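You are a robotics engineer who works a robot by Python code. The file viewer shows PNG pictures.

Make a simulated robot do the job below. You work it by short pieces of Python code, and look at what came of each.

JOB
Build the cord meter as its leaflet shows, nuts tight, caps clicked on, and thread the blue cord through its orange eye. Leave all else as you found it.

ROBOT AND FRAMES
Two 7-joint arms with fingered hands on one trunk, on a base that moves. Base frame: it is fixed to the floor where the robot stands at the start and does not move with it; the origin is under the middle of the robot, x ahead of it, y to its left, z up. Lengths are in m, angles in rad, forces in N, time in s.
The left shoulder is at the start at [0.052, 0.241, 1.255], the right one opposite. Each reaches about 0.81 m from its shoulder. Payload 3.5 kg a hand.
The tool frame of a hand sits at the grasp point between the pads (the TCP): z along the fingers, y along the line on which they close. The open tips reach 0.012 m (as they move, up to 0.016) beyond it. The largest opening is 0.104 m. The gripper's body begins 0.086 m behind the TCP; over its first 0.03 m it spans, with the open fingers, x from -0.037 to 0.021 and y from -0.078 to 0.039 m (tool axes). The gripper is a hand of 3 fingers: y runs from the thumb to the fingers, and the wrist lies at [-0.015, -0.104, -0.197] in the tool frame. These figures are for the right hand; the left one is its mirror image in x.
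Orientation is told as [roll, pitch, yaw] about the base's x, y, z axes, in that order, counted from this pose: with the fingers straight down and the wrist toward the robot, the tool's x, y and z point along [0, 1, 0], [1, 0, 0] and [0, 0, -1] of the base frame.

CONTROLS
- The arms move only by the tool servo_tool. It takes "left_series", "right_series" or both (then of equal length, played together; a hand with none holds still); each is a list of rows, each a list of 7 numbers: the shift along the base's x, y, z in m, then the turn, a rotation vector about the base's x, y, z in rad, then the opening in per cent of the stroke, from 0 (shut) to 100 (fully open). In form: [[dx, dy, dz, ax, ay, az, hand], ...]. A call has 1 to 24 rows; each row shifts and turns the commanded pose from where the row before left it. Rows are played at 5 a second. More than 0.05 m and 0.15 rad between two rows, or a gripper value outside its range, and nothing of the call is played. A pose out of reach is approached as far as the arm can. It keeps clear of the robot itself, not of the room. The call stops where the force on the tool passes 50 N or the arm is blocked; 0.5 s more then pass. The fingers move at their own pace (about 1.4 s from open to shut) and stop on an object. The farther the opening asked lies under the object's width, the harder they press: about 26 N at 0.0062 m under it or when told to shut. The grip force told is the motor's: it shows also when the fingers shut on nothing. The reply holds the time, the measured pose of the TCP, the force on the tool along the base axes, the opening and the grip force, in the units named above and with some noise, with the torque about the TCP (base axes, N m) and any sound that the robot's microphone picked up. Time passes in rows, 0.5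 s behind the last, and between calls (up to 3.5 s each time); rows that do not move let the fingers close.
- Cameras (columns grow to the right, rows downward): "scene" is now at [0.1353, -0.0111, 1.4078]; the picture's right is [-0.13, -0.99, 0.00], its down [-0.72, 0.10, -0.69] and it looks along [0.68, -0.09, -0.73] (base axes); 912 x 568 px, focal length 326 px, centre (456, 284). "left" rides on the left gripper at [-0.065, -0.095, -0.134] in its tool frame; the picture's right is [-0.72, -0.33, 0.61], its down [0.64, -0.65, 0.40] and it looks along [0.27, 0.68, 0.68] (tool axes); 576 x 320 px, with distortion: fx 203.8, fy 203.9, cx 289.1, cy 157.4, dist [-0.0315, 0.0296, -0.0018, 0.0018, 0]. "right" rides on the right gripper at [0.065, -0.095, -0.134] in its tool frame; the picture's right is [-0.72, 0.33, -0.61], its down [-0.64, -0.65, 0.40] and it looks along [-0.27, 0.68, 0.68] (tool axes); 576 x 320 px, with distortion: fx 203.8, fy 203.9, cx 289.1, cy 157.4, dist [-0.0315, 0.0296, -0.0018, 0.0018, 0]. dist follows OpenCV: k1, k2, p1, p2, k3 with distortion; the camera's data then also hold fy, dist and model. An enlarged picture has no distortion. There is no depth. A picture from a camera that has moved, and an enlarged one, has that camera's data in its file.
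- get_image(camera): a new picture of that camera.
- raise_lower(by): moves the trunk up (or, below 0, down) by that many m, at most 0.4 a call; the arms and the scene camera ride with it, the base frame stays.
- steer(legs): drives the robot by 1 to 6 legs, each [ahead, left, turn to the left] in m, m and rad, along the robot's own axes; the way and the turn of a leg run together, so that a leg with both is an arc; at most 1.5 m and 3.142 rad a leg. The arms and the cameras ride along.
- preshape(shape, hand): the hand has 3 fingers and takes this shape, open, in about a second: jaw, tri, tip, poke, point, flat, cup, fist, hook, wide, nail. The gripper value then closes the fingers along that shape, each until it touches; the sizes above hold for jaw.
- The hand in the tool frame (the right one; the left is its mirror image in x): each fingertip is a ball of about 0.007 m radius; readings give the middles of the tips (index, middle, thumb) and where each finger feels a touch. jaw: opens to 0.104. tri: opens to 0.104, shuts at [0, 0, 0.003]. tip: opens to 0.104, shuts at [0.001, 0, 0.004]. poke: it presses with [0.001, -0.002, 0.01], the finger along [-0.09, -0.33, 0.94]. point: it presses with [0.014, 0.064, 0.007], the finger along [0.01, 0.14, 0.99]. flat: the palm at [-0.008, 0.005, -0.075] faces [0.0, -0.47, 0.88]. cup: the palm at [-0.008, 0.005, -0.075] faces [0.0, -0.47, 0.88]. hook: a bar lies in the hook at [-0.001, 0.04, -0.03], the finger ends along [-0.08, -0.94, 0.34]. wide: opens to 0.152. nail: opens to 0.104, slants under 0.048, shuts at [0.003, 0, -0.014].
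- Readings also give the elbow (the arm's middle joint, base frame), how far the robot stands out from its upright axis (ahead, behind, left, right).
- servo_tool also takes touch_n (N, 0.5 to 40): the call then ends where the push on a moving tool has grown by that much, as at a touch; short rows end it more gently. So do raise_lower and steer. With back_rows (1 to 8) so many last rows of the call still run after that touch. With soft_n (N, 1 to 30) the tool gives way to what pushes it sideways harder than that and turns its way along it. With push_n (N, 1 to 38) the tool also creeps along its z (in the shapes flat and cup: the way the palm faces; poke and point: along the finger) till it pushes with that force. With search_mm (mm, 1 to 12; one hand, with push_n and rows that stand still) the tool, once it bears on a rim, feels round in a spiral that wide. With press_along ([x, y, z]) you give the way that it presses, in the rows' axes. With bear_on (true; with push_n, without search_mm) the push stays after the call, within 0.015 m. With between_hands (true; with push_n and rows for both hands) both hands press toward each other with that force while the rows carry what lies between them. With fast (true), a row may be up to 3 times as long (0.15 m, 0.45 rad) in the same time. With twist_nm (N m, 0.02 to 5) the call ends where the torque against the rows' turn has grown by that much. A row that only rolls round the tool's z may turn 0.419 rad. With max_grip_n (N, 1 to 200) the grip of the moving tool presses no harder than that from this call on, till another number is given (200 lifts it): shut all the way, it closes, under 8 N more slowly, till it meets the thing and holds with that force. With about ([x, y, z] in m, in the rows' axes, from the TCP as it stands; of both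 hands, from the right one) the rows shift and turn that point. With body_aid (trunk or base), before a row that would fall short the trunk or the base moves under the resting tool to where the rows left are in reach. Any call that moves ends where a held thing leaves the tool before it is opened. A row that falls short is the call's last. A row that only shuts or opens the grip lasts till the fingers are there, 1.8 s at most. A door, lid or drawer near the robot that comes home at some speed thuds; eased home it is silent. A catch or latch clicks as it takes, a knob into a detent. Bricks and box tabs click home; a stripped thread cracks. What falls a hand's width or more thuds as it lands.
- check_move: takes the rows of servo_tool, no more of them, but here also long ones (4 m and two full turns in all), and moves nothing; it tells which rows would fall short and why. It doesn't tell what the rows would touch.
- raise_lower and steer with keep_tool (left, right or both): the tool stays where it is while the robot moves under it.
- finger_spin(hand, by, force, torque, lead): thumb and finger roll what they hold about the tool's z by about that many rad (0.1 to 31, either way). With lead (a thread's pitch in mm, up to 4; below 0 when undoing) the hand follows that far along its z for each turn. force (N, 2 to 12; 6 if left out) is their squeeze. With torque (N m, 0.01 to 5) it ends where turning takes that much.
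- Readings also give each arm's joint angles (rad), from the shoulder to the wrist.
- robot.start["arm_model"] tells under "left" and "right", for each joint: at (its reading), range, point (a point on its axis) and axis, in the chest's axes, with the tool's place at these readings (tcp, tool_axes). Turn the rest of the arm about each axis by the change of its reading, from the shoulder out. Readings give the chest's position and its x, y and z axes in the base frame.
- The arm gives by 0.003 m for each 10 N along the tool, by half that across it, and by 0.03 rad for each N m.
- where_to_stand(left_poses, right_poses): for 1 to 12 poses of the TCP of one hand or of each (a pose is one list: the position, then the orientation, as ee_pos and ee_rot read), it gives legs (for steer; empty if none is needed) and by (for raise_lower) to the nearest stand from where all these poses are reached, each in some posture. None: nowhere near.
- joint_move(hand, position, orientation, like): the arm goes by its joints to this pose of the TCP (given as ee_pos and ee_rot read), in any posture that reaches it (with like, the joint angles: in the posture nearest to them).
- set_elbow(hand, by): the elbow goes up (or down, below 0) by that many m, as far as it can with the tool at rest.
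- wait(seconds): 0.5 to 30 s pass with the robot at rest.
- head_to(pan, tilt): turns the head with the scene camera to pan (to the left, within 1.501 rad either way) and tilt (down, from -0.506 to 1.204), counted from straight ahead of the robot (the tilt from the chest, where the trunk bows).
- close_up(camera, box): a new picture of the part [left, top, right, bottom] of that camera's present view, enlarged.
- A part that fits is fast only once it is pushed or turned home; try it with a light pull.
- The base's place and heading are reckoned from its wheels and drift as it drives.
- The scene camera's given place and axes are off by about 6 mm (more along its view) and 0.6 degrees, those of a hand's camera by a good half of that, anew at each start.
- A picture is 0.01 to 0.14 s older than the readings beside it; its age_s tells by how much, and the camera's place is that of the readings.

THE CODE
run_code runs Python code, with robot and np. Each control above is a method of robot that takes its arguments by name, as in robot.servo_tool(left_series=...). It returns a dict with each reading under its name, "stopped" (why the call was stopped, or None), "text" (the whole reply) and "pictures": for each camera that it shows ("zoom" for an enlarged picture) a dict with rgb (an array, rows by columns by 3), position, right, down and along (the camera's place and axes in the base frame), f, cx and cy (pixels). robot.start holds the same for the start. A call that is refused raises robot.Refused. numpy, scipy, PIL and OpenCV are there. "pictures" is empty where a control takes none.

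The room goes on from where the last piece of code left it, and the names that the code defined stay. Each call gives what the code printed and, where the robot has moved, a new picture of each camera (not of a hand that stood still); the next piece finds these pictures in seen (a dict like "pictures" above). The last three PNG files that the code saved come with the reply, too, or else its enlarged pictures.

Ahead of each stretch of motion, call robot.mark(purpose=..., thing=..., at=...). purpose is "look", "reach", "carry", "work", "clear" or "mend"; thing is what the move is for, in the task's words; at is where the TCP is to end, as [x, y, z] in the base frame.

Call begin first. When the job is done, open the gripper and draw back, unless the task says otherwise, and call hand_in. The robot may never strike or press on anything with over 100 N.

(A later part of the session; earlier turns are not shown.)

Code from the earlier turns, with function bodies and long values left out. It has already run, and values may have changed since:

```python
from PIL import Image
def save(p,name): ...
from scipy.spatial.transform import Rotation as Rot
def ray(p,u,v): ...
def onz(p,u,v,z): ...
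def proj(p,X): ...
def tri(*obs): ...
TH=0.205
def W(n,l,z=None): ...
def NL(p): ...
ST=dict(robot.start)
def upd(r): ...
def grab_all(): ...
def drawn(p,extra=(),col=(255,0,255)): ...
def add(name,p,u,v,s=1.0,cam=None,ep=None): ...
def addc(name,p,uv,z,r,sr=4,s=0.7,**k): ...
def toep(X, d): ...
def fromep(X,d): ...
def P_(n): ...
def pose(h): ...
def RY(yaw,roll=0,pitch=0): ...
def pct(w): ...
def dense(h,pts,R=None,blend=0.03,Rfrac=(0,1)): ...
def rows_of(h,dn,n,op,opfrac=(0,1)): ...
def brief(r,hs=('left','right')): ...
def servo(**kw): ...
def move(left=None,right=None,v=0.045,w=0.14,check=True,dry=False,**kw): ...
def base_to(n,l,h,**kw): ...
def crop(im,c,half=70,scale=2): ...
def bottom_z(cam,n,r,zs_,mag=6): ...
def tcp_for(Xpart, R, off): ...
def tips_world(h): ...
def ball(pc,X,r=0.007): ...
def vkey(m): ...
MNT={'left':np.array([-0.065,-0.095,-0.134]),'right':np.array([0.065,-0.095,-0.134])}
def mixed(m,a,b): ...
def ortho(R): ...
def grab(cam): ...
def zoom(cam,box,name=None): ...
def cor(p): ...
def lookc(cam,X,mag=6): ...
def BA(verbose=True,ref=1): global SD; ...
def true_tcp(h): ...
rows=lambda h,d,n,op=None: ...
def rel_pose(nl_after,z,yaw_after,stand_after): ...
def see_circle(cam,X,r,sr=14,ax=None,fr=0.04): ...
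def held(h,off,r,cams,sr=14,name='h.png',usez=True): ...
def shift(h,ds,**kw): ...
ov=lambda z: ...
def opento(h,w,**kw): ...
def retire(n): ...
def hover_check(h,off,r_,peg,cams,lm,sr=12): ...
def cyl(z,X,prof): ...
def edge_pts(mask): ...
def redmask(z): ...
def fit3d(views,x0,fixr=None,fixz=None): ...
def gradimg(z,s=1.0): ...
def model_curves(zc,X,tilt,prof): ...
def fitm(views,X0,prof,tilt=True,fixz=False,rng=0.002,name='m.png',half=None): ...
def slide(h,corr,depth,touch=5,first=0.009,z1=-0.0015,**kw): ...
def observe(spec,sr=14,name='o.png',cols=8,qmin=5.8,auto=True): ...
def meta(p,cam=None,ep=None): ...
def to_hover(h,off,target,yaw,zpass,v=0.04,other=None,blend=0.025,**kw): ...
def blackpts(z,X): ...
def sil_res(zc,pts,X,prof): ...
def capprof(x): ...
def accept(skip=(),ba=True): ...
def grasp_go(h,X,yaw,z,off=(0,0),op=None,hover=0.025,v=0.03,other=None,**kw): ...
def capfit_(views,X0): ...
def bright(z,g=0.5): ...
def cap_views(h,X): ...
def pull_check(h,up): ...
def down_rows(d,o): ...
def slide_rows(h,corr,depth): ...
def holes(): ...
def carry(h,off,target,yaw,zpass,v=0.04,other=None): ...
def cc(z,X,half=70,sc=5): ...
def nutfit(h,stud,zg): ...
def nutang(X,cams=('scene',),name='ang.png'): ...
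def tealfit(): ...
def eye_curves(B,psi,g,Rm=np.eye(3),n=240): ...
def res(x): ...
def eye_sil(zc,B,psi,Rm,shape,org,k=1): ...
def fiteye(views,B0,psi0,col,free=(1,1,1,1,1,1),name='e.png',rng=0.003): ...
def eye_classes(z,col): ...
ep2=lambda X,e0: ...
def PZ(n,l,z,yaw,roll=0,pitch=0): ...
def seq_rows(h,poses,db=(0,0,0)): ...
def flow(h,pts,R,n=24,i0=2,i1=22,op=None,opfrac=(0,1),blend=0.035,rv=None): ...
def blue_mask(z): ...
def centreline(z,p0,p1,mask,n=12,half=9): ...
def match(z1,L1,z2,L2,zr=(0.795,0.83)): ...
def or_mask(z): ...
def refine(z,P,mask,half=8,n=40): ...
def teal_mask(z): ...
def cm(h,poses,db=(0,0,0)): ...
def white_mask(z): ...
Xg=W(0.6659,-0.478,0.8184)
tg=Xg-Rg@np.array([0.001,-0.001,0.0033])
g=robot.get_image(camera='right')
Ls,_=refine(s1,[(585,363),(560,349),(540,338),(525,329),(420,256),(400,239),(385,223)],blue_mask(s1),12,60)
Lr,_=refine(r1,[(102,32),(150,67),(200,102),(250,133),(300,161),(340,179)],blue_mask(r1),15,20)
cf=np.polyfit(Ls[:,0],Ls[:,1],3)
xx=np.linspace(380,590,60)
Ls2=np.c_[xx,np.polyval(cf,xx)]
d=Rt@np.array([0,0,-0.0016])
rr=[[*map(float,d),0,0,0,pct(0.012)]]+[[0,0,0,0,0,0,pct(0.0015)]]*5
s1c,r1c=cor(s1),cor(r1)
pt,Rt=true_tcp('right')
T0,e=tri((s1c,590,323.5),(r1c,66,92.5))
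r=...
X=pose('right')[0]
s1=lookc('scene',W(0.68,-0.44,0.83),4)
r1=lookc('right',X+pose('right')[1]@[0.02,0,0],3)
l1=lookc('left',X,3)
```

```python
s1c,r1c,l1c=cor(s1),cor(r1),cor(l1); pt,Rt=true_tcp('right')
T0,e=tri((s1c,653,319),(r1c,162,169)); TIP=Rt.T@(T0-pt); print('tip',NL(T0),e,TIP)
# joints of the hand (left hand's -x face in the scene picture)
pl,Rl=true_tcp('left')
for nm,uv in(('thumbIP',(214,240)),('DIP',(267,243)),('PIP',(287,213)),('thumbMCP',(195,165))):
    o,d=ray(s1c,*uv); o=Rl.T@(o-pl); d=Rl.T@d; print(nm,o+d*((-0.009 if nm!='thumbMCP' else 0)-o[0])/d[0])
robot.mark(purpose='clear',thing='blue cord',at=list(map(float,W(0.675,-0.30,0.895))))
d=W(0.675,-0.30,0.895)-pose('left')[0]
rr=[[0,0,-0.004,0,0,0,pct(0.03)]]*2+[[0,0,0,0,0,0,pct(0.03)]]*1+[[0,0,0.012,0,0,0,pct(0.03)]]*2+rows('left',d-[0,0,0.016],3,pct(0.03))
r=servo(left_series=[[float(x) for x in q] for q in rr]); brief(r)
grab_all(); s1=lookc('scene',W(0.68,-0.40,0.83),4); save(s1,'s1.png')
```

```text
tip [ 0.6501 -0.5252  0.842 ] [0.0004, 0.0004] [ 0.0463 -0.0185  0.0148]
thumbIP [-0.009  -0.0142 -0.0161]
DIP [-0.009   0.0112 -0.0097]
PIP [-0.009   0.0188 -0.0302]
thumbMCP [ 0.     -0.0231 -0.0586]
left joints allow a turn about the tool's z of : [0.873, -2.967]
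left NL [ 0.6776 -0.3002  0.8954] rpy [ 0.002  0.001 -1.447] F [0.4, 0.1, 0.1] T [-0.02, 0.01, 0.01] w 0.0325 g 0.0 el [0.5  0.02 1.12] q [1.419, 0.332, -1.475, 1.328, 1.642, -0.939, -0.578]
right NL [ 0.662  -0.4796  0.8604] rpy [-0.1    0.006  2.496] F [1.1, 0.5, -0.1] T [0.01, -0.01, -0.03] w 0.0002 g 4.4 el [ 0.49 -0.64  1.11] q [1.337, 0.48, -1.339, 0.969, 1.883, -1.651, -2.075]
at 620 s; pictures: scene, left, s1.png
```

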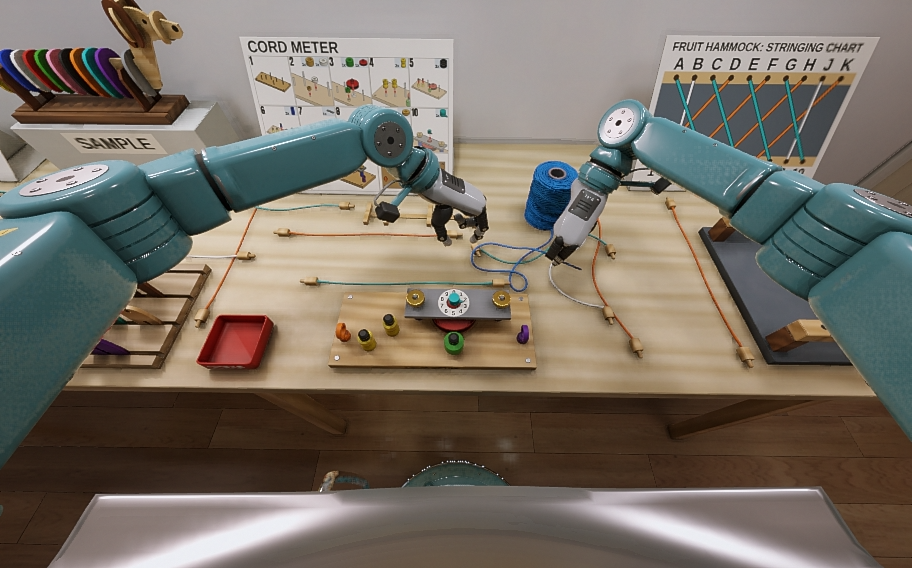

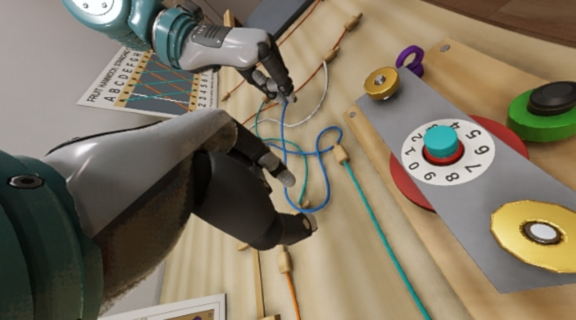

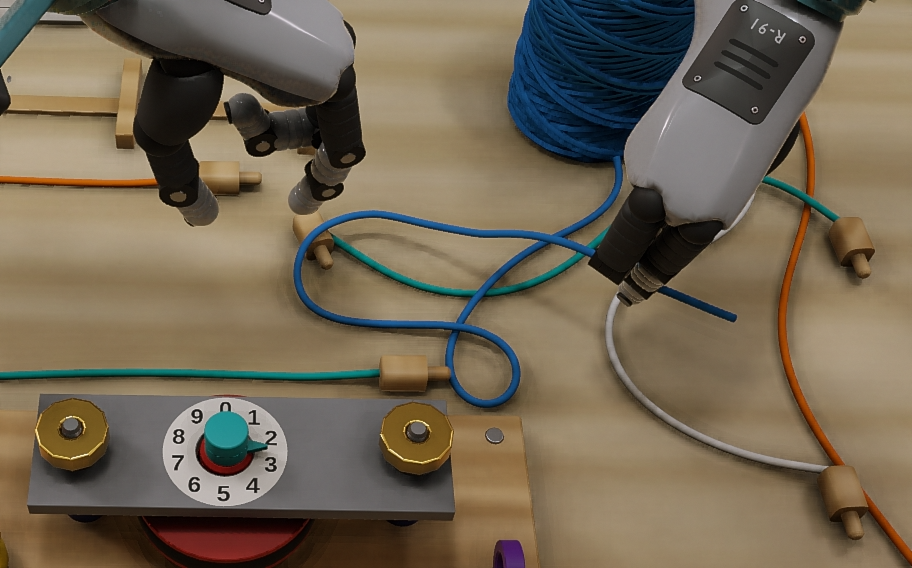

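```python
from scipy.optimize import least_squares
PIN=np.array([0.001,-0.0015,0.0045])
RZ=Rot.from_euler('z',TH).as_matrix()
def thread_R(beta,pitch,up=0.0,TIP_=None):
    u=(TIP if TIP_ is None else TIP_)-PIN; u=u/np.linalg.norm(u); want=RZ@np.array([-np.sin(beta)*np.cos(up),np.cos(beta)*np.cos(up),np.sin(up)])
    s=least_squares(lambda x:RY(x[0],x[1],pitch)@u-want,[0.2,0.3]); return s.x,want
HS=[((0.0002,-0.0084,0.0036),0.0075),((0,-0.0136,0.011),0.0035),((0.0016,0.0056,0.0052),0.0075),((0.0016,0.009,0.012),0.0035),((0,-0.0142,-0.0161),0.0105),((0,-0.019,-0.037),0.010),((0,-0.023,-0.0586),0.015),((0.002,0.0112,-0.0097),0.0105),((0.002,0.019,-0.030),0.012),((-0.016,0.022,-0.030),0.012),((-0.013,0.005,-0.037),0.01),((-0.009,-0.004,-0.054),0.008),((-0.022,0.02,-0.09),0.018),((-0.022,-0.06,-0.10),0.018),((0.065,-0.095,-0.134),0.022)]
def d_cyl(p,c,r,top): 
    a=np.hypot(p[0]-c[0],p[1]-c[1])-r; b=p[2]-top; return np.hypot(max(a,0),max(b,0)) if max(a,b)>0 else max(a,b)
def d_box(p,lo,hi): return np.linalg.norm(np.maximum(0,np.maximum(np.array(lo)-p,p-np.array(hi))))
def d_eye(p):
    a=np.hypot(p[0]-0.5288,p[2]-0.8406)-0.0132; b=abs(p[1]+0.0994)-0.0036; return np.hypot(max(a,0),max(b,0))
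OB={'y1':lambda p:d_cyl(p,(0.513,-0.143),0.012,0.865),'y2':lambda p:d_cyl(p,(0.5405,-0.179),0.012,0.865),'plate':lambda p:d_box(p,(0.543,-0.39,0.85),(0.592,-0.206,0.865)),'nut':lambda p:d_cyl(p,(0.568,-0.224),0.019,0.887),'eye':d_eye,'board':lambda p:p[2]-0.8162}
def clear(tcp,R,mirror=False,hs=None):
    out={}
    for k,f in OB.items():
        out[k]=round(1000*min(f(np.array(NL(tcp+R@(np.array(c)*([-1,1,1] if mirror else 1))),float))-r for c,r in (hs or HS)),1)
    return out
EC=W(0.5288,-0.0994,0.8406)
for beta in(0.4,0.5):
  for pitch in(0.0,0.2,0.35):
    (yaw,roll),want=thread_R(beta,pitch); R=RY(yaw,roll,pitch); print('beta',beta,'pitch',pitch,'yaw,roll',round(yaw,2),round(roll,2))
    for s in(-0.015,0.005,0.018,0.03):
        tcp=EC+want*s-R@TIP; print('   ',s,NL(tcp),clear(tcp,R))
```

```text
beta 0.4 pitch 0.0 yaw,roll 0.05 0.22
    -0.015 [ 0.5555 -0.1607  0.8448] {'y1': np.float64(13.5), 'y2': np.float64(-8.4), 'plate': np.float64(12.8), 'nut': np.float64(12.5), 'eye': np.float64(49.8), 'board': np.float64(13.7)}
    0.005 [ 0.5477 -0.1422  0.8448] {'y1': np.float64(-1.5), 'y2': np.float64(5.7), 'plate': np.float64(31.0), 'nut': np.float64(28.4), 'eye': np.float64(30.4), 'board': np.float64(13.7)}
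    0.018 [ 0.5426 -0.1303  0.8448] {'y1': np.float64(-4.7), 'y2': np.float64(11.6), 'plate': np.float64(42.9), 'nut': np.float64(35.2), 'eye': np.float64(17.5), 'board': np.float64(13.7)}
    0.03 [ 0.538  -0.1192  0.8448] {'y1': np.float64(-0.1), 'y2': np.float64(20.2), 'plate': np.float64(53.9), 'nut': np.float64(43.2), 'eye': np.float64(5.8), 'board': np.float64(13.7)}
beta 0.4 pitch 0.2 yaw,roll 0.04 0.15
    -0.015 [ 0.5563 -0.1603  0.8445] {'y1': np.float64(15.9), 'y2': np.float64(-5.9), 'plate': np.float64(14.6), 'nut': np.float64(16.3), 'eye': np.float64(49.7), 'board': np.float64(11.6)}
    0.005 [ 0.5485 -0.1419  0.8445] {'y1': np.float64(2.4), 'y2': np.float64(10.4), 'plate': np.float64(33.0), 'nut': np.float64(31.9), 'eye': np.float64(30.5), 'board': np.float64(11.6)}
    0.018 [ 0.5434 -0.1299  0.8445] {'y1': np.float64(-0.2), 'y2': np.float64(16.0), 'plate': np.float64(45.0), 'nut': np.float64(39.0), 'eye': np.float64(17.6), 'board': np.float64(11.6)}
    0.03 [ 0.5388 -0.1189  0.8445] {'y1': np.float64(3.6), 'y2': np.float64(24.0), 'plate': np.float64(56.0), 'nut': np.float64(47.0), 'eye': np.float64(5.9), 'board': np.float64(11.6)}
beta 0.4 pitch 0.35 yaw,roll 0.03 0.09
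    -0.015 [ 0.5568 -0.1601  0.8442] {'y1': np.float64(16.4), 'y2': np.float64(-3.2), 'plate': np.float64(16.1), 'nut': np.float64(19.1), 'eye': np.float64(49.6), 'board': np.float64(10.3)}
    0.005 [ 0.5491 -0.1417  0.8442] {'y1': np.float64(4.1), 'y2': np.float64(13.2), 'plate': np.float64(34.5), 'nut': np.float64(34.6), 'eye': np.float64(30.6), 'board': np.float64(10.3)}
    0.018 [ 0.544  -0.1297  0.8442] {'y1': np.float64(3.5), 'y2': np.float64(19.5), 'plate': np.float64(46.5), 'nut': np.float64(42.9), 'eye': np.float64(17.7), 'board': np.float64(10.3)}
    0.03 [ 0.5393 -0.1186  0.8442] {'y1': np.float64(6.8), 'y2': np.float64(27.0), 'plate': np.float64(57.5), 'nut': np.float64(50.7), 'eye': np.float64(6.0), 'board': np.float64(10.3)}
beta 0.5 pitch 0.0 yaw,roll 0.15 0.22
    -0.015 [ 0.5615 -0.1577  0.8448] {'y1': np.float64(18.0), 'y2': np.float64(-5.2), 'plate': np.float64(18.1), 'nut': np.float64(17.4), 'eye': np.float64(48.5), 'board': np.float64(13.7)}
    0.005 [ 0.5519 -0.1401  0.8448] {'y1': np.float64(3.0), 'y2': np.float64(9.9), 'plate': np.float64(35.4), 'nut': np.float64(31.3), 'eye': np.float64(29.3), 'board': np.float64(13.7)}
    0.018 [ 0.5457 -0.1287  0.8448] {'y1': np.float64(-1.5), 'y2': np.float64(14.7), 'plate': np.float64(46.8), 'nut': np.float64(37.9), 'eye': np.float64(16.4), 'board': np.float64(13.7)}
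    0.03 [ 0.5399 -0.1182  0.8448] {'y1': np.float64(0.9), 'y2': np.float64(22.3), 'plate': np.float64(57.3), 'nut': np.float64(45.5), 'eye': np.float64(4.6), 'board': np.float64(13.7)}
beta 0.5 pitch 0.2 yaw,roll 0.14 0.15
    -0.015 [ 0.5622 -0.1573  0.8445] {'y1': np.float64(20.5), 'y2': np.float64(-1.3), 'plate': np.float64(20.5), 'nut': np.float64(21.9), 'eye': np.float64(48.5), 'board': np.float64(11.6)}
    0.005 [ 0.5526 -0.1397  0.8445] {'y1': np.float64(6.8), 'y2': np.float64(12.9), 'plate': np.float64(38.0), 'nut': np.float64(37.9), 'eye': np.float64(29.4), 'board': np.float64(11.6)}
    0.018 [ 0.5464 -0.1283  0.8445] {'y1': np.float64(3.0), 'y2': np.float64(20.3), 'plate': np.float64(49.4), 'nut': np.float64(44.4), 'eye': np.float64(16.4), 'board': np.float64(11.6)}
    0.03 [ 0.5407 -0.1178  0.8445] {'y1': np.float64(5.0), 'y2': np.float64(27.1), 'plate': np.float64(60.0), 'nut': np.float64(51.7), 'eye': np.float64(4.7), 'board': np.float64(11.6)}
beta 0.5 pitch 0.35 yaw,roll 0.13 0.09
    -0.015 [ 0.5628 -0.157   0.8442] {'y1': np.float64(21.0), 'y2': np.float64(2.0), 'plate': np.float64(22.5), 'nut': np.float64(25.7), 'eye': np.float64(48.4), 'board': np.float64(10.3)}
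    0.005 [ 0.5532 -0.1394  0.8442] {'y1': np.float64(8.3), 'y2': np.float64(15.0), 'plate': np.float64(39.9), 'nut': np.float64(41.1), 'eye': np.float64(29.4), 'board': np.float64(10.3)}
    0.018 [ 0.5469 -0.128   0.8442] {'y1': np.float64(6.7), 'y2': np.float64(24.6), 'plate': np.float64(51.3), 'nut': np.float64(50.1), 'eye': np.float64(16.5), 'board': np.float64(10.3)}
    0.03 [ 0.5412 -0.1175  0.8442] {'y1': np.float64(8.4), 'y2': np.float64(30.8), 'plate': np.float64(61.8), 'nut': np.float64(57.1), 'eye': np.float64(4.8), 'board': np.float64(10.3)}
at 620 s; pictures: none, as the robot has not moved
```

```python
(yaw,roll),want=thread_R(0.5,0.35,-0.12); RT=RY(yaw,roll,0.35); print(yaw,roll)
for s in(-0.02,-0.01,0.005,0.018,0.03):
    tcp=EC+want*s-RT@TIP; print('   ',s,NL(tcp),{k:float(v) for k,v in clear(tcp,RT).items()})
SB=W(0.585,-0.158,0.868); print({k:float(v) for k,v in clear(SB,RT).items()})
ptsR=[W(0.675,-0.44,0.95),W(0.685,-0.28,0.99),W(0.675,-0.15,0.97),W(0.64,-0.145,0.895),SB]
ptsL=[W(0.66,-0.15,0.94),W(0.60,0.02,0.95),W(0.53,0.02,0.91)]
N=36
rR=flow('right',ptsR,RT,n=N,i0=3,i1=27,blend=0.06)
nL=20
rL=flow('left',ptsL,RY(-0.9,-0.2,0),n=nL,i0=4,i1=20,op=pct(0.024),blend=0.06)+[[0,0,0,0,0,0,pct(0.024)]]*(N-nL)
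print(np.round(np.array(rR)[:,3:6].sum(0),2))
def merge(rr,k=2):
    out=[]
    for i in range(0,len(rr),k):
        a=np.array(rr[i:i+k]); R=Rot.identity()
        for x in a: R=Rot.from_rotvec(x[3:6])*R
        out.append(list(map(float,np.r_[a[:,:3].sum(0),R.as_rotvec(),a[-1,6]])))
    return out
print(robot.check_move(left_series=merge(rL),right_series=merge(rR))['text'])
pR=pose('right')[0]+np.cumsum(np.array(rR)[:,:3],0); pL=pose('left')[0]+np.cumsum(np.array(rL)[:,:3],0)
print(np.round(np.linalg.norm(pR-pL,axis=1),2))
```

```text
0.07538648478368298 -0.04787849109484108
    -0.02 [ 0.5649 -0.1605  0.8527] {'y1': 24.8, 'y2': 3.0, 'plate': 22.9, 'nut': 26.8, 'eye': 52.8, 'board': 18.5}
    -0.01 [ 0.5601 -0.1517  0.8515] {'y1': 16.9, 'y2': 8.5, 'plate': 30.8, 'nut': 33.8, 'eye': 43.2, 'board': 17.4}
    0.005 [ 0.553  -0.1387  0.8497] {'y1': 8.2, 'y2': 18.6, 'plate': 43.5, 'nut': 44.2, 'eye': 29.1, 'board': 15.6}
    0.018 [ 0.5468 -0.1274  0.8481] {'y1': 6.7, 'y2': 29.5, 'plate': 54.6, 'nut': 54.2, 'eye': 16.7, 'board': 14.0}
    0.03 [ 0.5411 -0.1169  0.8467] {'y1': 10.7, 'y2': 35.8, 'plate': 65.0, 'nut': 64.1, 'eye': 5.0, 'board': 12.6}
{'y1': 42.5, 'y2': 18.5, 'plate': 38.1, 'nut': 37.3, 'eye': 61.7, 'board': 33.9}
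max step 0.018 0.105
max step 0.026 0.038
[-0.44  0.1  -2.4 ]
every row is in reach
left fingertips at the last pose, as now bent (base frame): [[0.53, 0.112, 0.907], [0.522, 0.143, 0.955], [0.496, 0.141, 0.909]]
right fingertips at the last pose, as now bent (base frame): [[0.609, -0.032, 0.861], [0.622, -0.036, 0.921], [0.597, -0.037, 0.867]]
[0.19 0.2  0.21 0.22 0.24 0.25 0.27 0.28 0.3  0.31 0.32 0.33 0.34 0.34 0.35 0.35 0.34 0.33 0.32 0.31 0.3  0.28 0.26 0.25 0.23 0.22 0.21 0.21 0.2  0.2  0.2
 0.19 0.19 0.19 0.19 0.19]
at 620 s; pictures: scene
```

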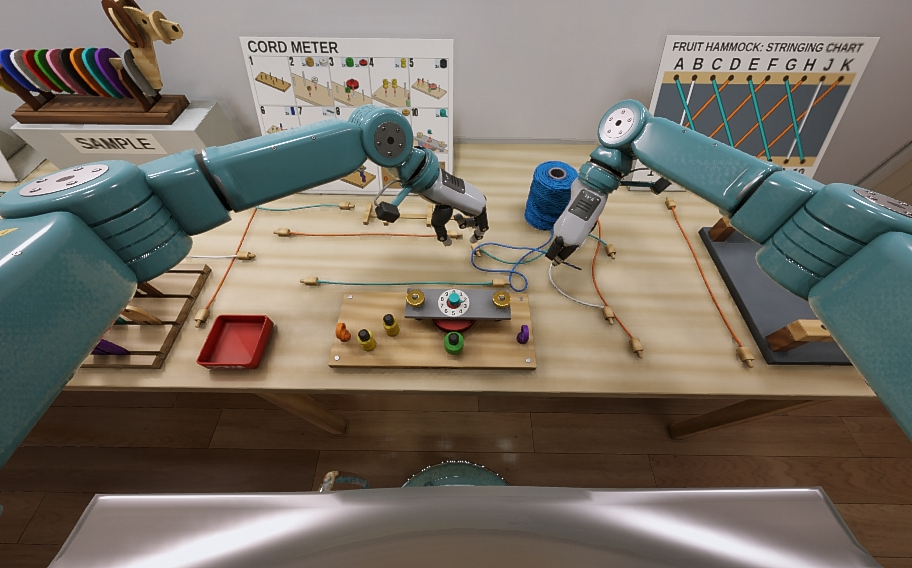

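```python
(yaw,roll),want=thread_R(0.5,0.35,0.0); RT=RY(yaw,roll,0.35)
rR=flow('right',ptsR,RT,n=N,i0=3,i1=24,blend=0.06)
robot.mark(purpose='carry',thing="blue cord's end",at=list(map(float,SB)))
r=servo(left_series=rL[:24],right_series=rR[:24]); brief(r); print(r['right_fingertips'])
grab_all(); s1=lookc('scene',W(0.70,-0.33,0.86),3); save(s1,'s1.png')
```

```text
max step 0.018 0.12
left joints allow a turn about the tool's z of : [2.967, -2.793]
right joints allow a turn about the tool's z of : [0.349, -1.222]
left NL [0.5299 0.0191 0.9109] rpy [-0.201  0.006 -0.9  ] F [0.3, 0.3, -0.8] T [-0.01, 0.0, -0.03] w 0.025 g 0.0 el [0.27 0.25 1.18] q [1.166, 1.504, -1.349, 2.035, 1.915, -0.805, -0.553]
right NL [ 0.6756 -0.1732  0.9688] rpy [0.092 0.345 0.118] F [-0.8, 0.2, -1.2] T [-0.02, -0.01, 0.04] w 0.0002 g 4.2 el [ 0.51 -0.46  1.2 ] q [1.714, -0.157, -1.635, 1.021, 1.382, -1.311, 1.138]
[[0.0016, 0.0056, 0.0052], [-0.0089, -0.0036, -0.0546], [0.0002, -0.0084, 0.0036]]
at 625 s; pictures: scene, right, left, s1.png
```

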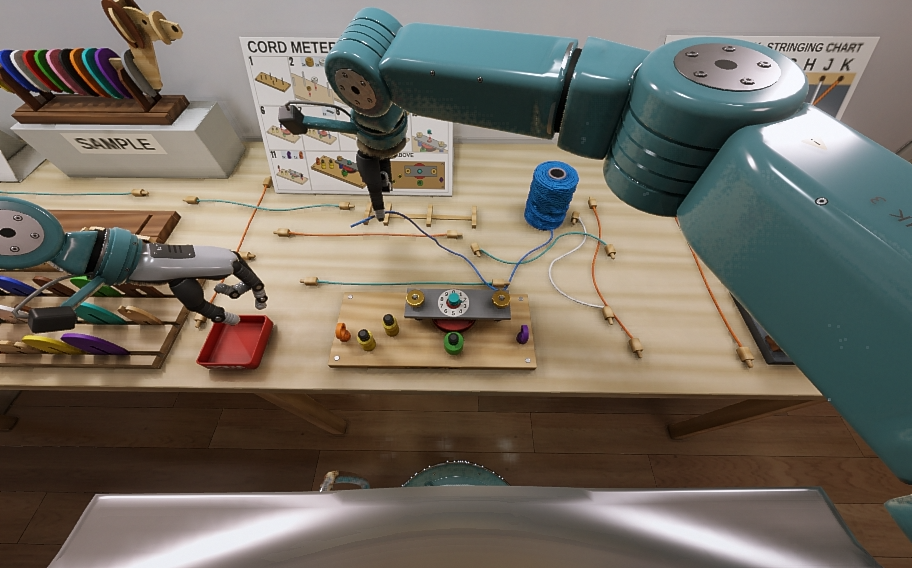

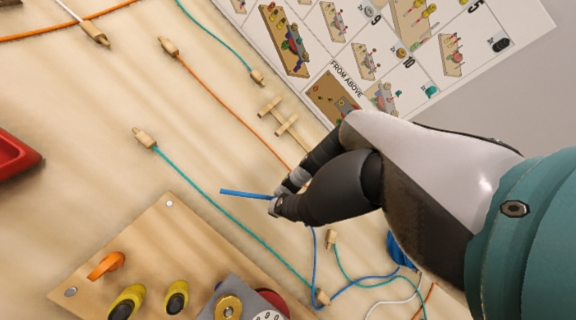

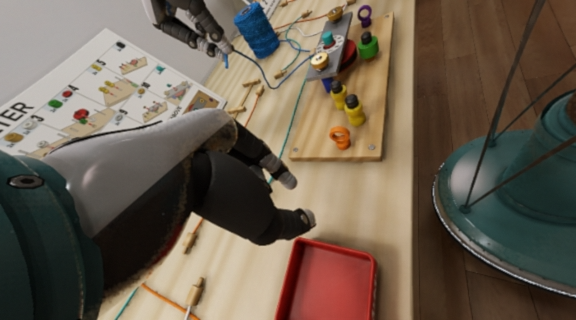

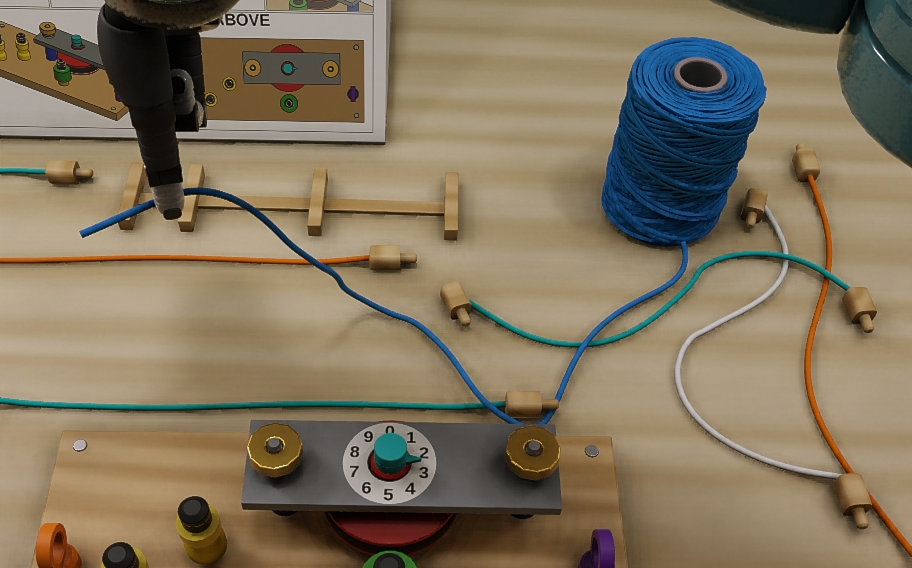

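```python
print('plug',NL(onz(cor(s1),523,404,0.808)))
robot.mark(purpose='carry',thing="blue cord's end",at=list(map(float,SB)))
r=servo(right_series=rR[24:]); brief(r,['right']); print(r['right_fingertips'])
observe({'scene':['scrFL','scrFR','scrBL','scrBR','sL','sR'],'left':['scrFL','scrBL','sL','scrFR'],'right':['scrFL','scrBL','sL']})
X=W(0.545,-0.115,0.85)
s1=lookc('scene',X,6); r1=lookc('right',X,2.5); l1=lookc('left',X,4)
for n,z in(('s1',s1),('r1',r1),('l1',l1)):
    if z is not None: save(z,n+'.png')
```

```text
plug [ 0.6428 -0.3736  0.808 ]
right joints allow a turn about the tool's z of : [0.698, -1.745]
right NL [ 0.585  -0.1571  0.868 ] rpy [0.086 0.353 0.12 ] F [1.1, -0.4, -0.4] T [-0.02, -0.03, -0.03] w 0.0002 g 4.3 el [ 0.5  -0.47  1.12] q [1.431, -0.12, -1.63, 1.335, 1.035, -1.36, 1.438]
[[0.0016, 0.0056, 0.0052], [-0.0089, -0.0036, -0.0546], [0.0002, -0.0084, 0.0036]]
ep 13 [-2.72  0.42 -0.07 -0.02  0.03 -5.39] rms mm 0.09 worst [('scrFL', 'scene', 0.24), ('scrBL', 'scene', 0.14), ('sL', 'scene', 0.11)]
at 628 s; pictures: scene, right, s1.png, r1.png, l1.png
```

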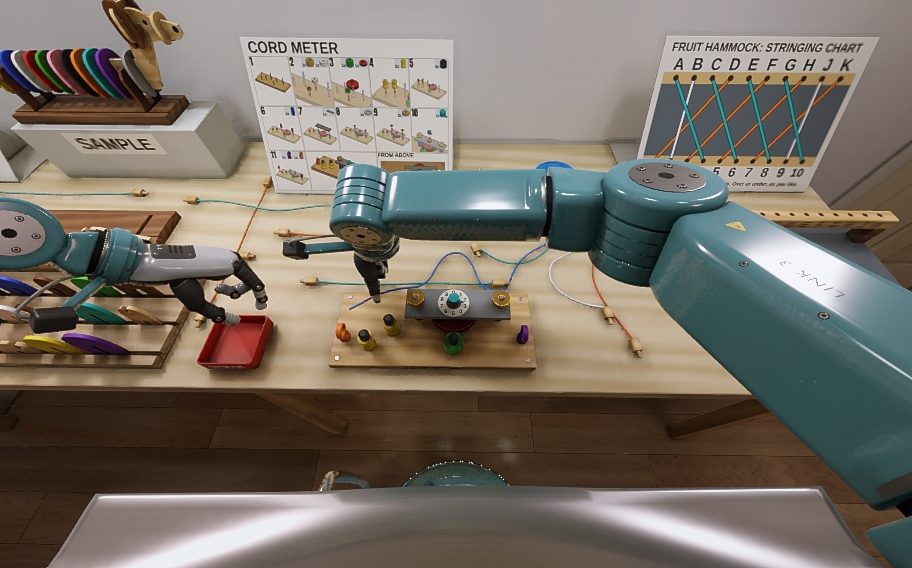

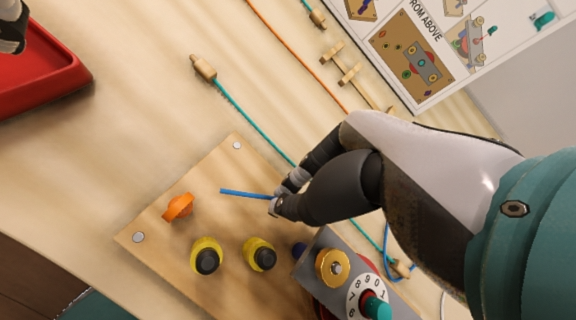

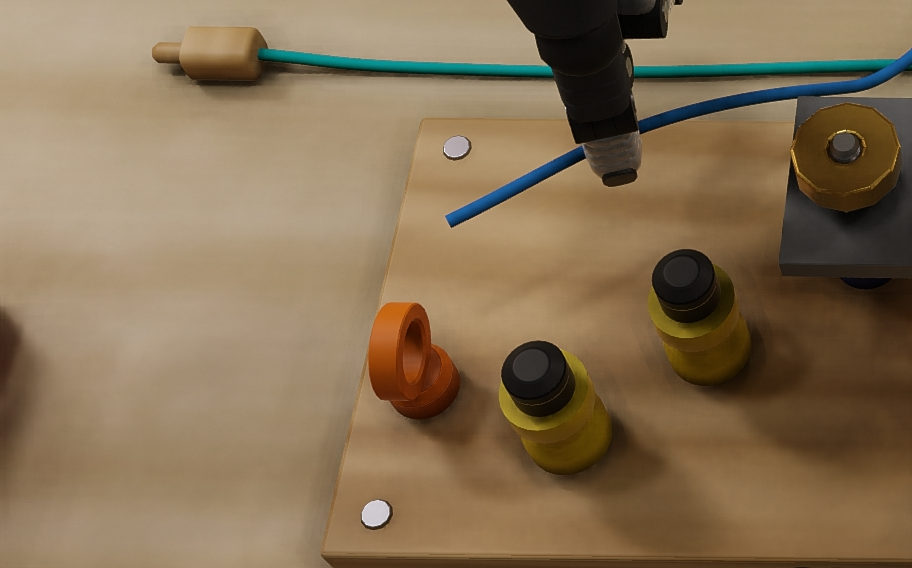

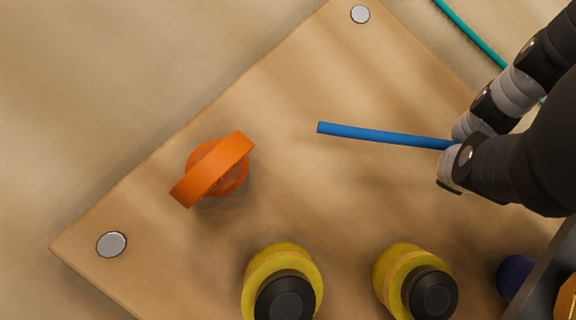

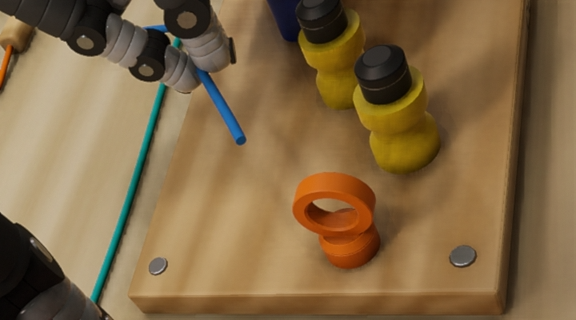

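```python
from PIL import ImageDraw
s1c,r1c,l1c=cor(s1),cor(r1),cor(l1); pt,Rt=true_tcp('right')
T0,e=tri((s1c,449,221),(r1c,319,127.5),(l1c,240.5,140.5)); TIP=Rt.T@(T0-pt); print('tip',NL(T0),e,TIP,'tcp',NL(pt))
def eye_pts(C,psi=0.0):
    a=np.linspace(0,2*np.pi,40,endpoint=False); ax=RZ@np.array([-np.sin(psi),np.cos(psi),0]); e1=RZ@np.array([np.cos(psi),np.sin(psi),0]); out=[]
    for rad in(0.0085,0.0132):
        for s in(-0.0036,0.0036): out.append(C+ax*s+rad*(np.outer(np.cos(a),e1)+np.outer(np.sin(a),[0,0,1])))
    return np.vstack(out)
def over(views,C,psi=0.0,name='e.png',half=70,extra=()):
    tiles=[]
    for z in views:
        zc=cor(z); c=proj(zc,C); k=600/(2*half)
        im=Image.fromarray(z['rgb']).transform((600,600),Image.EXTENT,(c[0]+.5-half,c[1]+.5-half,c[0]+.5+half,c[1]+.5+half),Image.BICUBIC); dr=ImageDraw.Draw(im)
        for u,v in (proj(zc,eye_pts(C,psi))-c)*k+300: dr.ellipse([u-1.5,v-1.5,u+1.5,v+1.5],fill=(0,255,255))
        for X in extra:
            u,v=(proj(zc,X)-c)*k+300; dr.ellipse([u-3,v-3,u+3,v+3],fill=(255,0,255))
        tiles.append(im)
    im=Image.new('RGB',(600*len(tiles),600))
    for i,t in enumerate(tiles): im.paste(t,(600*i,0))
    im.save(name)
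over([s1,r1,l1],EC)
```

```text
tip [ 0.5575 -0.1147  0.8632] [0.0001, 0.0001, 0.0001] [ 0.0446 -0.0203  0.0165] tcp [ 0.5862 -0.1574  0.8682]
at 628 s; pictures: e.png
```

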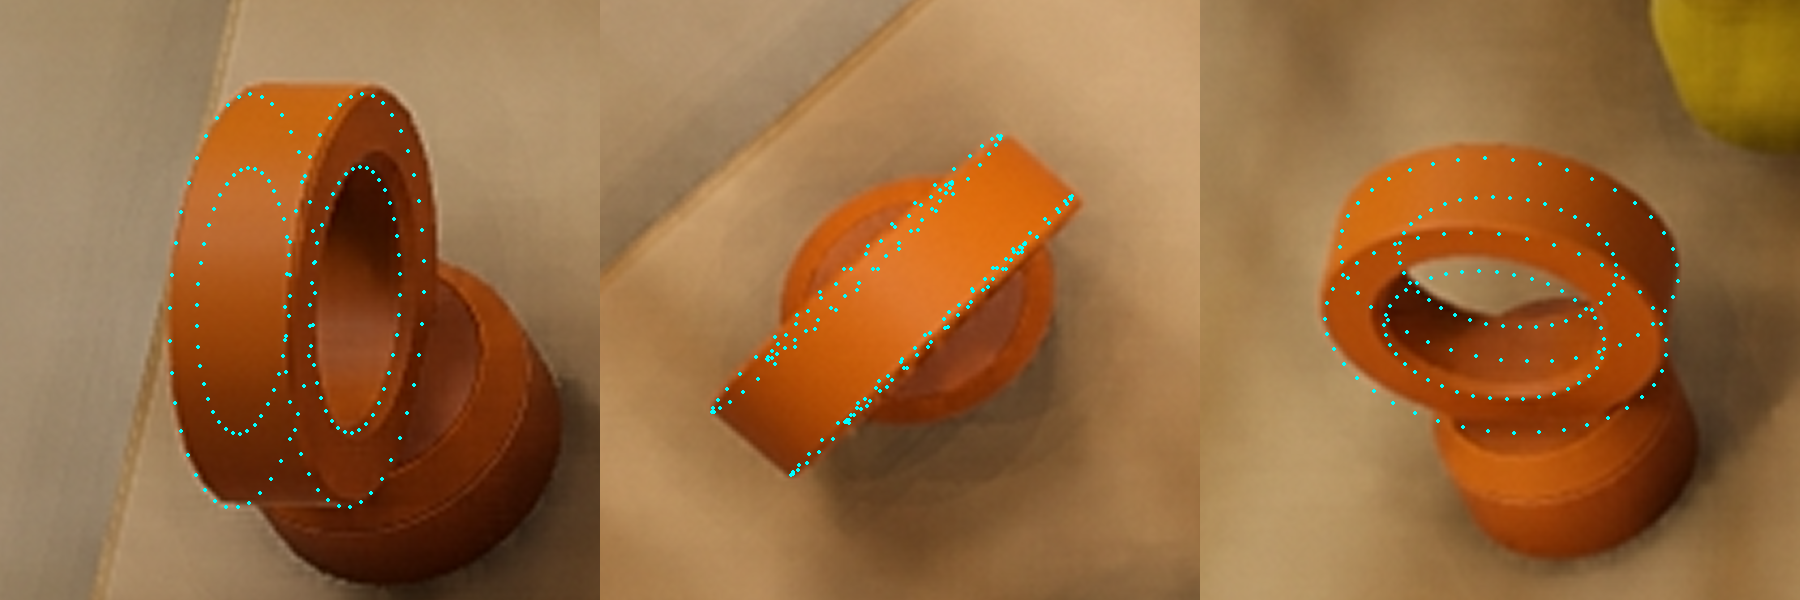

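```python
k=600/140
EC2,e=tri((s1c,*(proj(s1c,EC)+np.array([3,-9])/k)),(r1c,*(proj(r1c,EC)+np.array([3,2])/k)),(l1c,*(proj(l1c,EC)+np.array([-6,-13])/k))); print(NL(EC2),e)
(yaw,roll),want=thread_R(0.52,0.35,0.0); RT=RY(yaw,roll,0.35); print(yaw,roll)
for s in(-0.012,0.005,0.018,0.03):
    tcp=EC2+want*s-RT@TIP; print('   ',s,NL(tcp),{k_:float(v) for k_,v in clear(tcp,RT).items()})
tg=EC2+want*(-0.011)-RT@TIP
robot.mark(purpose='carry',thing="blue cord's end",at=list(map(float,tg)))
p=pose('right')[0]; d=tg-pt
r=move(right=dict(pts=[p+d+RZ@np.array([0.008,-0.003,0.004]),p+d],R=RT,blend=0.008),v=0.007,touch_n=4)
observe({'scene':['scrFL','scrBL','sL'],'left':['scrFL','scrBL'],'right':['scrFL','scrBL']})
X=W(0.535,-0.11,0.845)
s1=lookc('scene',X,6); r1=lookc('right',X,3.5); l1=lookc('left',X,6)
for n,z in(('s1',s1),('r1',r1),('l1',l1)):
    if z is not None: save(z,n+'.png')
```

```text
[ 0.5289 -0.0998  0.8417] [0.0001, 0.0001, 0.0001]
0.0999195213378994 0.1170847201985154
    -0.012 [ 0.5623 -0.154   0.8453] {'y1': 19.1, 'y2': 4.0, 'plate': 23.8, 'nut': 27.0, 'eye': 45.0, 'board': 11.5}
    0.005 [ 0.5538 -0.1392  0.8453] {'y1': 9.0, 'y2': 15.1, 'plate': 38.5, 'nut': 39.8, 'eye': 29.1, 'board': 11.5}
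    0.018 [ 0.5474 -0.1279  0.8453] {'y1': 7.0, 'y2': 23.8, 'plate': 49.8, 'nut': 47.3, 'eye': 16.5, 'board': 11.5}
    0.03 [ 0.5414 -0.1175  0.8453] {'y1': 8.4, 'y2': 29.7, 'plate': 60.2, 'nut': 54.0, 'eye': 4.8, 'board': 11.5}
right joints allow a turn about the tool's z of : [0.698, -1.92]
right NL [ 0.5612 -0.152   0.846 ] rpy [0.112 0.339 0.105] F [0.1, 0.3, 0.0] T [0.02, 0.0, 0.01] w 0.0002 g 3.7 el [ 0.49 -0.47  1.09] q [1.335, -0.106, -1.62, 1.414, 0.911, -1.382, 1.529]
ep 13 [-2.72  0.46 -0.01 -0.    0.04 -5.4 ] rms mm 0.08 worst [('scrFL', 'scene', 0.25), ('scrBL', 'scene', 0.14), ('sL', 'left', 0.11)]
at 630 s; pictures: scene, right, s1.png, r1.png, l1.png
```

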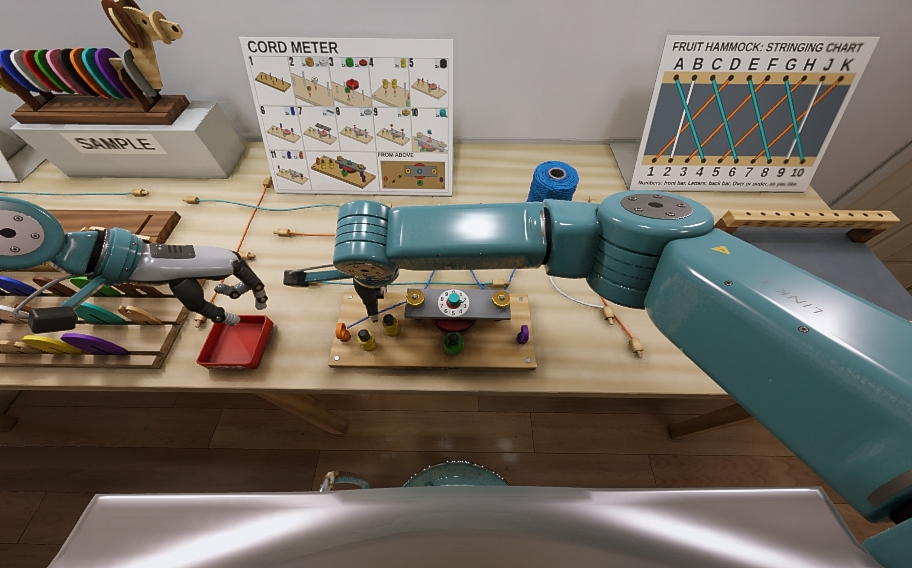

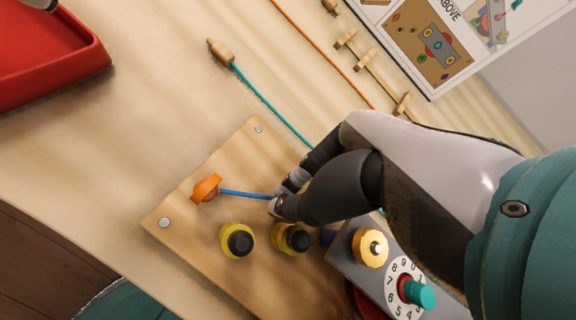

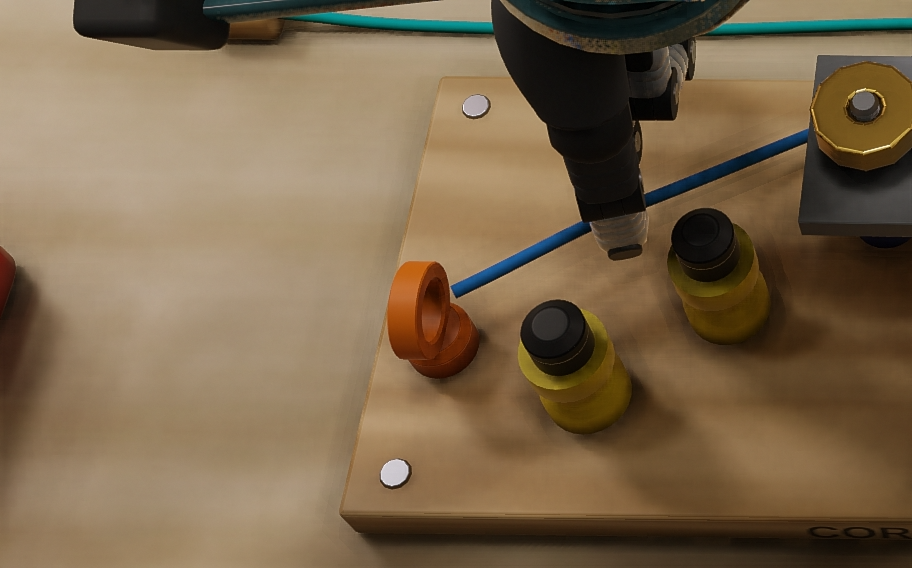

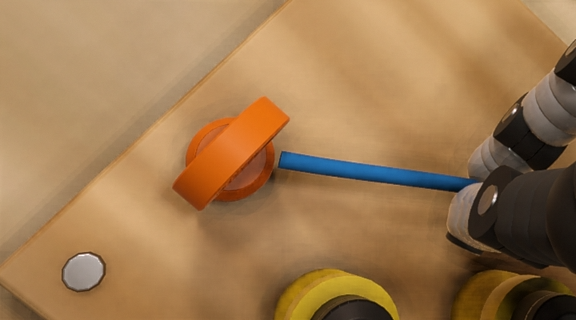

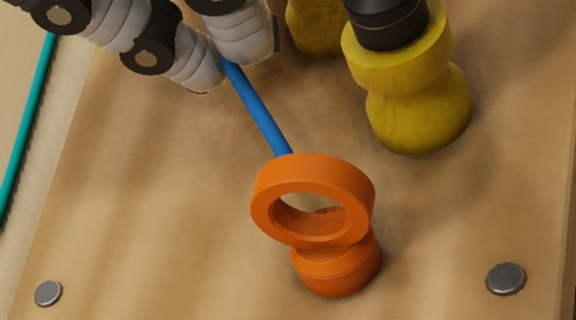

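```python
s1c,r1c,l1c=cor(s1),cor(r1),cor(l1); pt,Rt=true_tcp('right')
T0,e=tri((s1c,454,292),(r1c,281,160)); print('tip',NL(T0),e,Rt.T@(T0-pt), 'model',NL(pt+Rt@TIP))
P0=pt+Rt@PIN; u=(T0-P0)/np.linalg.norm(T0-P0); print('dir',RZ.T@u)
for f in(0.3,0.5,0.7,1.0): print(f,proj(l1c,P0+(T0-P0)*f))
Ll,_=refine(l1,[(232,70),(245,90),(258,110),(271,130),(282,148)],blue_mask(l1),13,6); print(Ll)
off=EC2-T0; lat=off-want*(off@want); print('along',off@want,'lateral',RZ.T@lat)
```

```text
tip [ 0.534  -0.1088  0.842 ] [0.0, 0.0] [ 0.0449 -0.0206  0.0164] model [ 0.5343 -0.109   0.8417]
dir [-0.5059  0.8626 -0.0029]
0.3 [244.6069  84.0236]
0.5 [258.1233 107.7781]
0.7 [272.2384 132.5849]
1.0 [294.6236 171.9261]
[[231.7929  70.1318]
 [241.8727  85.6842]
 [251.9777 101.2203]
 [261.6124 117.0576]
 [271.4043 132.7731]
 [281.0446 148.5687]]
along 0.01032139356223025 lateral [ 0.0001  0.0001 -0.0003]
at 630 s; pictures: none, as the robot has not moved
```

```python
dR=want*(off@want+0.031)+lat
tcpR=pt+dR; print('right end',NL(tcpR),{k_:float(v) for k_,v in clear(tcpR,Rt).items()})
XC=EC2+want*0.0205
PINL=np.array([-0.001,-0.002,0.0037])
def openHS(w): 
    out=[]
    for (c,r_) in HS:
        c=np.array(c,float); 
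        if c[2]>-0.07 and abs(c[0])<0.005: c[1]+=np.sign(c[1])*w/2*(1 if c[2]>0 else 0.8 if c[2]>-0.02 else 0.5)
        out.append((c,r_))
    return out
def handgap(tL,RL,tR,RR,w=0.02):
    return min(np.linalg.norm((tL+RL@(np.array(c)*[-1,1,1]))-(tR+RR@np.array(c2)))-r1_-r2_ for c,r1_ in openHS(w) for c2,r2_ in HS)
for yw,rl,pi_ in((0.3,-0.7,0),(0.2,-0.7,0),(0.3,-0.8,0.1),(0.1,-0.6,0.0),(0.35,-0.9,0.0)):
    RL=RY(yw,rl,pi_); tL=XC-RL@PINL
    hv=tL-RL@np.array([0,0,0.025])
    rowsL=merge(flow('left',[hv+[0,0.02,0.01],hv,tL],RL,n=20,i0=0,i1=14)); rowsR=merge(rows('right',dR,20))
    print((yw,rl,pi_),NL(tL),'eye',float(clear(tL,RL,True,openHS(0.02))['eye']),float(clear(tL,RL,True)['eye']),'gap',round(handgap(tL,RL,tcpR,Rt),4),robot.check_move(left_series=rowsL,right_series=rowsR)['text'].split('\n')[0][:200])
```

```text
right end [ 0.5415 -0.1166  0.8455] {'y1': 9.0, 'y2': 30.7, 'plate': 61.4, 'nut': 55.5, 'eye': 4.0, 'board': 11.7}
max step 0.008 0.098
(0.3, -0.7, 0) [ 0.5197 -0.0784  0.8439] eye 8.4 5.4 gap 0.0221 every row is in reach
max step 0.008 0.091
(0.2, -0.7, 0) [ 0.5201 -0.0785  0.8439] eye 8.4 6.1 gap 0.02 every row is in reach
max step 0.008 0.103
(0.3, -0.8, 0.1) [ 0.5198 -0.0782  0.8434] eye 8.4 5.4 gap 0.0217 every row is in reach
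max step 0.008 0.081
(0.1, -0.6, 0.0) [ 0.5204 -0.0789  0.8442] eye 6.7 5.7 gap 0.0186 every row is in reach
max step 0.008 0.107
(0.35, -0.9, 0.0) [ 0.5194 -0.078   0.8433] eye 7.7 4.7 gap 0.0221 every row is in reach
at 630 s; pictures: scene
```

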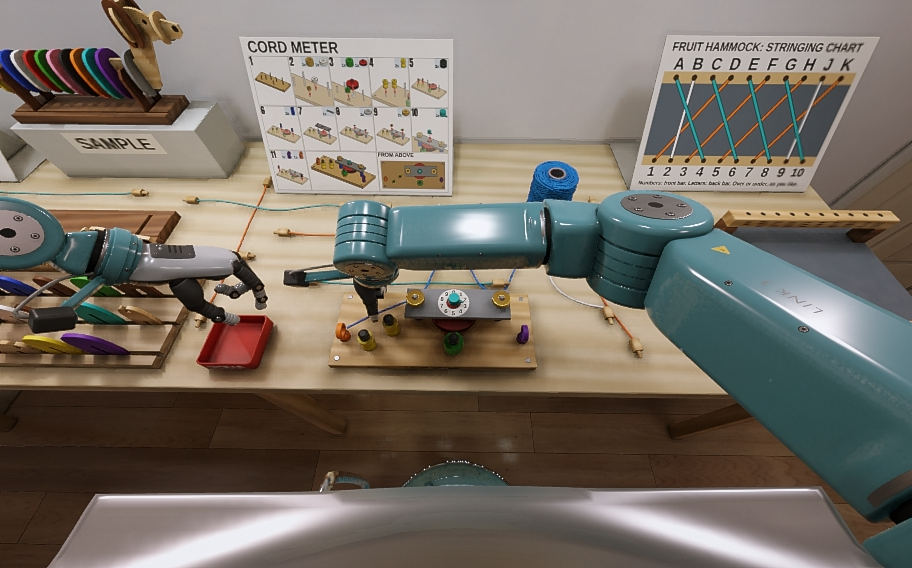

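```python
RL=RY(0.25,-0.75,0); tL=XC-RL@PINL; hv=tL-RL@np.array([0,0,0.025])
n=16
rowsL=flow('left',[hv+RZ@np.array([0,0.03,0.015]),hv],RL,n=n,i0=0,i1=14); rowsR=rows('right',dR,n-2)+rows('right',[0,0,0],2)
pL,RLc=pose('left'); pR,RRc=pose('right'); gs=[]
for a,b in zip(rowsL,rowsR):
    pL=pL+a[:3]; RLc=Rot.from_rotvec(a[3:6]).as_matrix()@RLc; pR=pR+b[:3]; gs.append(round(handgap(pL,RLc,pR,RRc,0.024),3))
print(gs, NL(pL+RLc@MNT['left']),NL(pR+RRc@MNT['right']))
assert min(gs)>0.012
robot.mark(purpose='work',thing='blue cord through the orange eye',at=list(map(float,tcpR)))
r=servo(left_series=rowsL,right_series=[[float(x) for x in q] for q in rowsR]); brief(r); print(r['right_fingertips'])
observe({'scene':['scrFL','scrBL','sL','scrFR'],'left':['scrFL','scrBL','sL'],'right':['scrFL','scrBL']})
X=W(0.525,-0.09,0.845)
s1=lookc('scene',X,6); r1=lookc('right',X,3.5); l1=lookc('left',X,3.5)
for n_,z in(('s1',s1),('r1',r1),('l1',l1)):
    if z is not None: save(z,n_+'.png')
```

```text
max step 0.008 0.096
[np.float64(0.099), np.float64(0.098), np.float64(0.097), np.float64(0.096), np.float64(0.096), np.float64(0.095), np.float64(0.095), np.float64(0.088), np.float64(0.079), np.float64(0.071), np.float64(0.063), np.float64(0.056), np.float64(0.049), np.float64(0.044), np.float64(0.04), np.float64(0.037)] [ 0.4128 -0.0429  1.0044] [ 0.4929 -0.0713  1.0098]
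left joints allow a turn about the tool's z of : [0.349, -1.745]
right joints allow a turn about the tool's z of : [0.349, -1.92]
left NL [ 0.5153 -0.0617  0.8622] rpy [-0.749  0.001  0.253] F [0.5, 0.6, 0.4] T [0.01, 0.01, -0.04] w 0.025 g 0.1 el [0.26 0.25 1.16] q [0.929, 1.48, -1.709, 2.356, -0.443, -0.524, 2.583]
right NL [ 0.541  -0.1168  0.8449] rpy [0.114 0.339 0.106] F [-0.3, 0.6, -0.4] T [0.01, 0.04, 0.01] w 0.0002 g 3.6 el [ 0.48 -0.44  1.09] q [1.312, -0.223, -1.621, 1.333, 0.892, -1.403, 1.56]
[[0.0016, 0.0056, 0.0052], [-0.0089, -0.0036, -0.0546], [0.0002, -0.0084, 0.0036]]
ep 13 [-2.85  0.42 -0.05  0.01  0.04 -5.34] rms mm 0.08 worst [('scrFL', 'scene', 0.24), ('scrBL', 'scene', 0.13), ('sL', 'scene', 0.11)]
at 634 s; pictures: scene, right, left, s1.png, r1.png, l1.png
```

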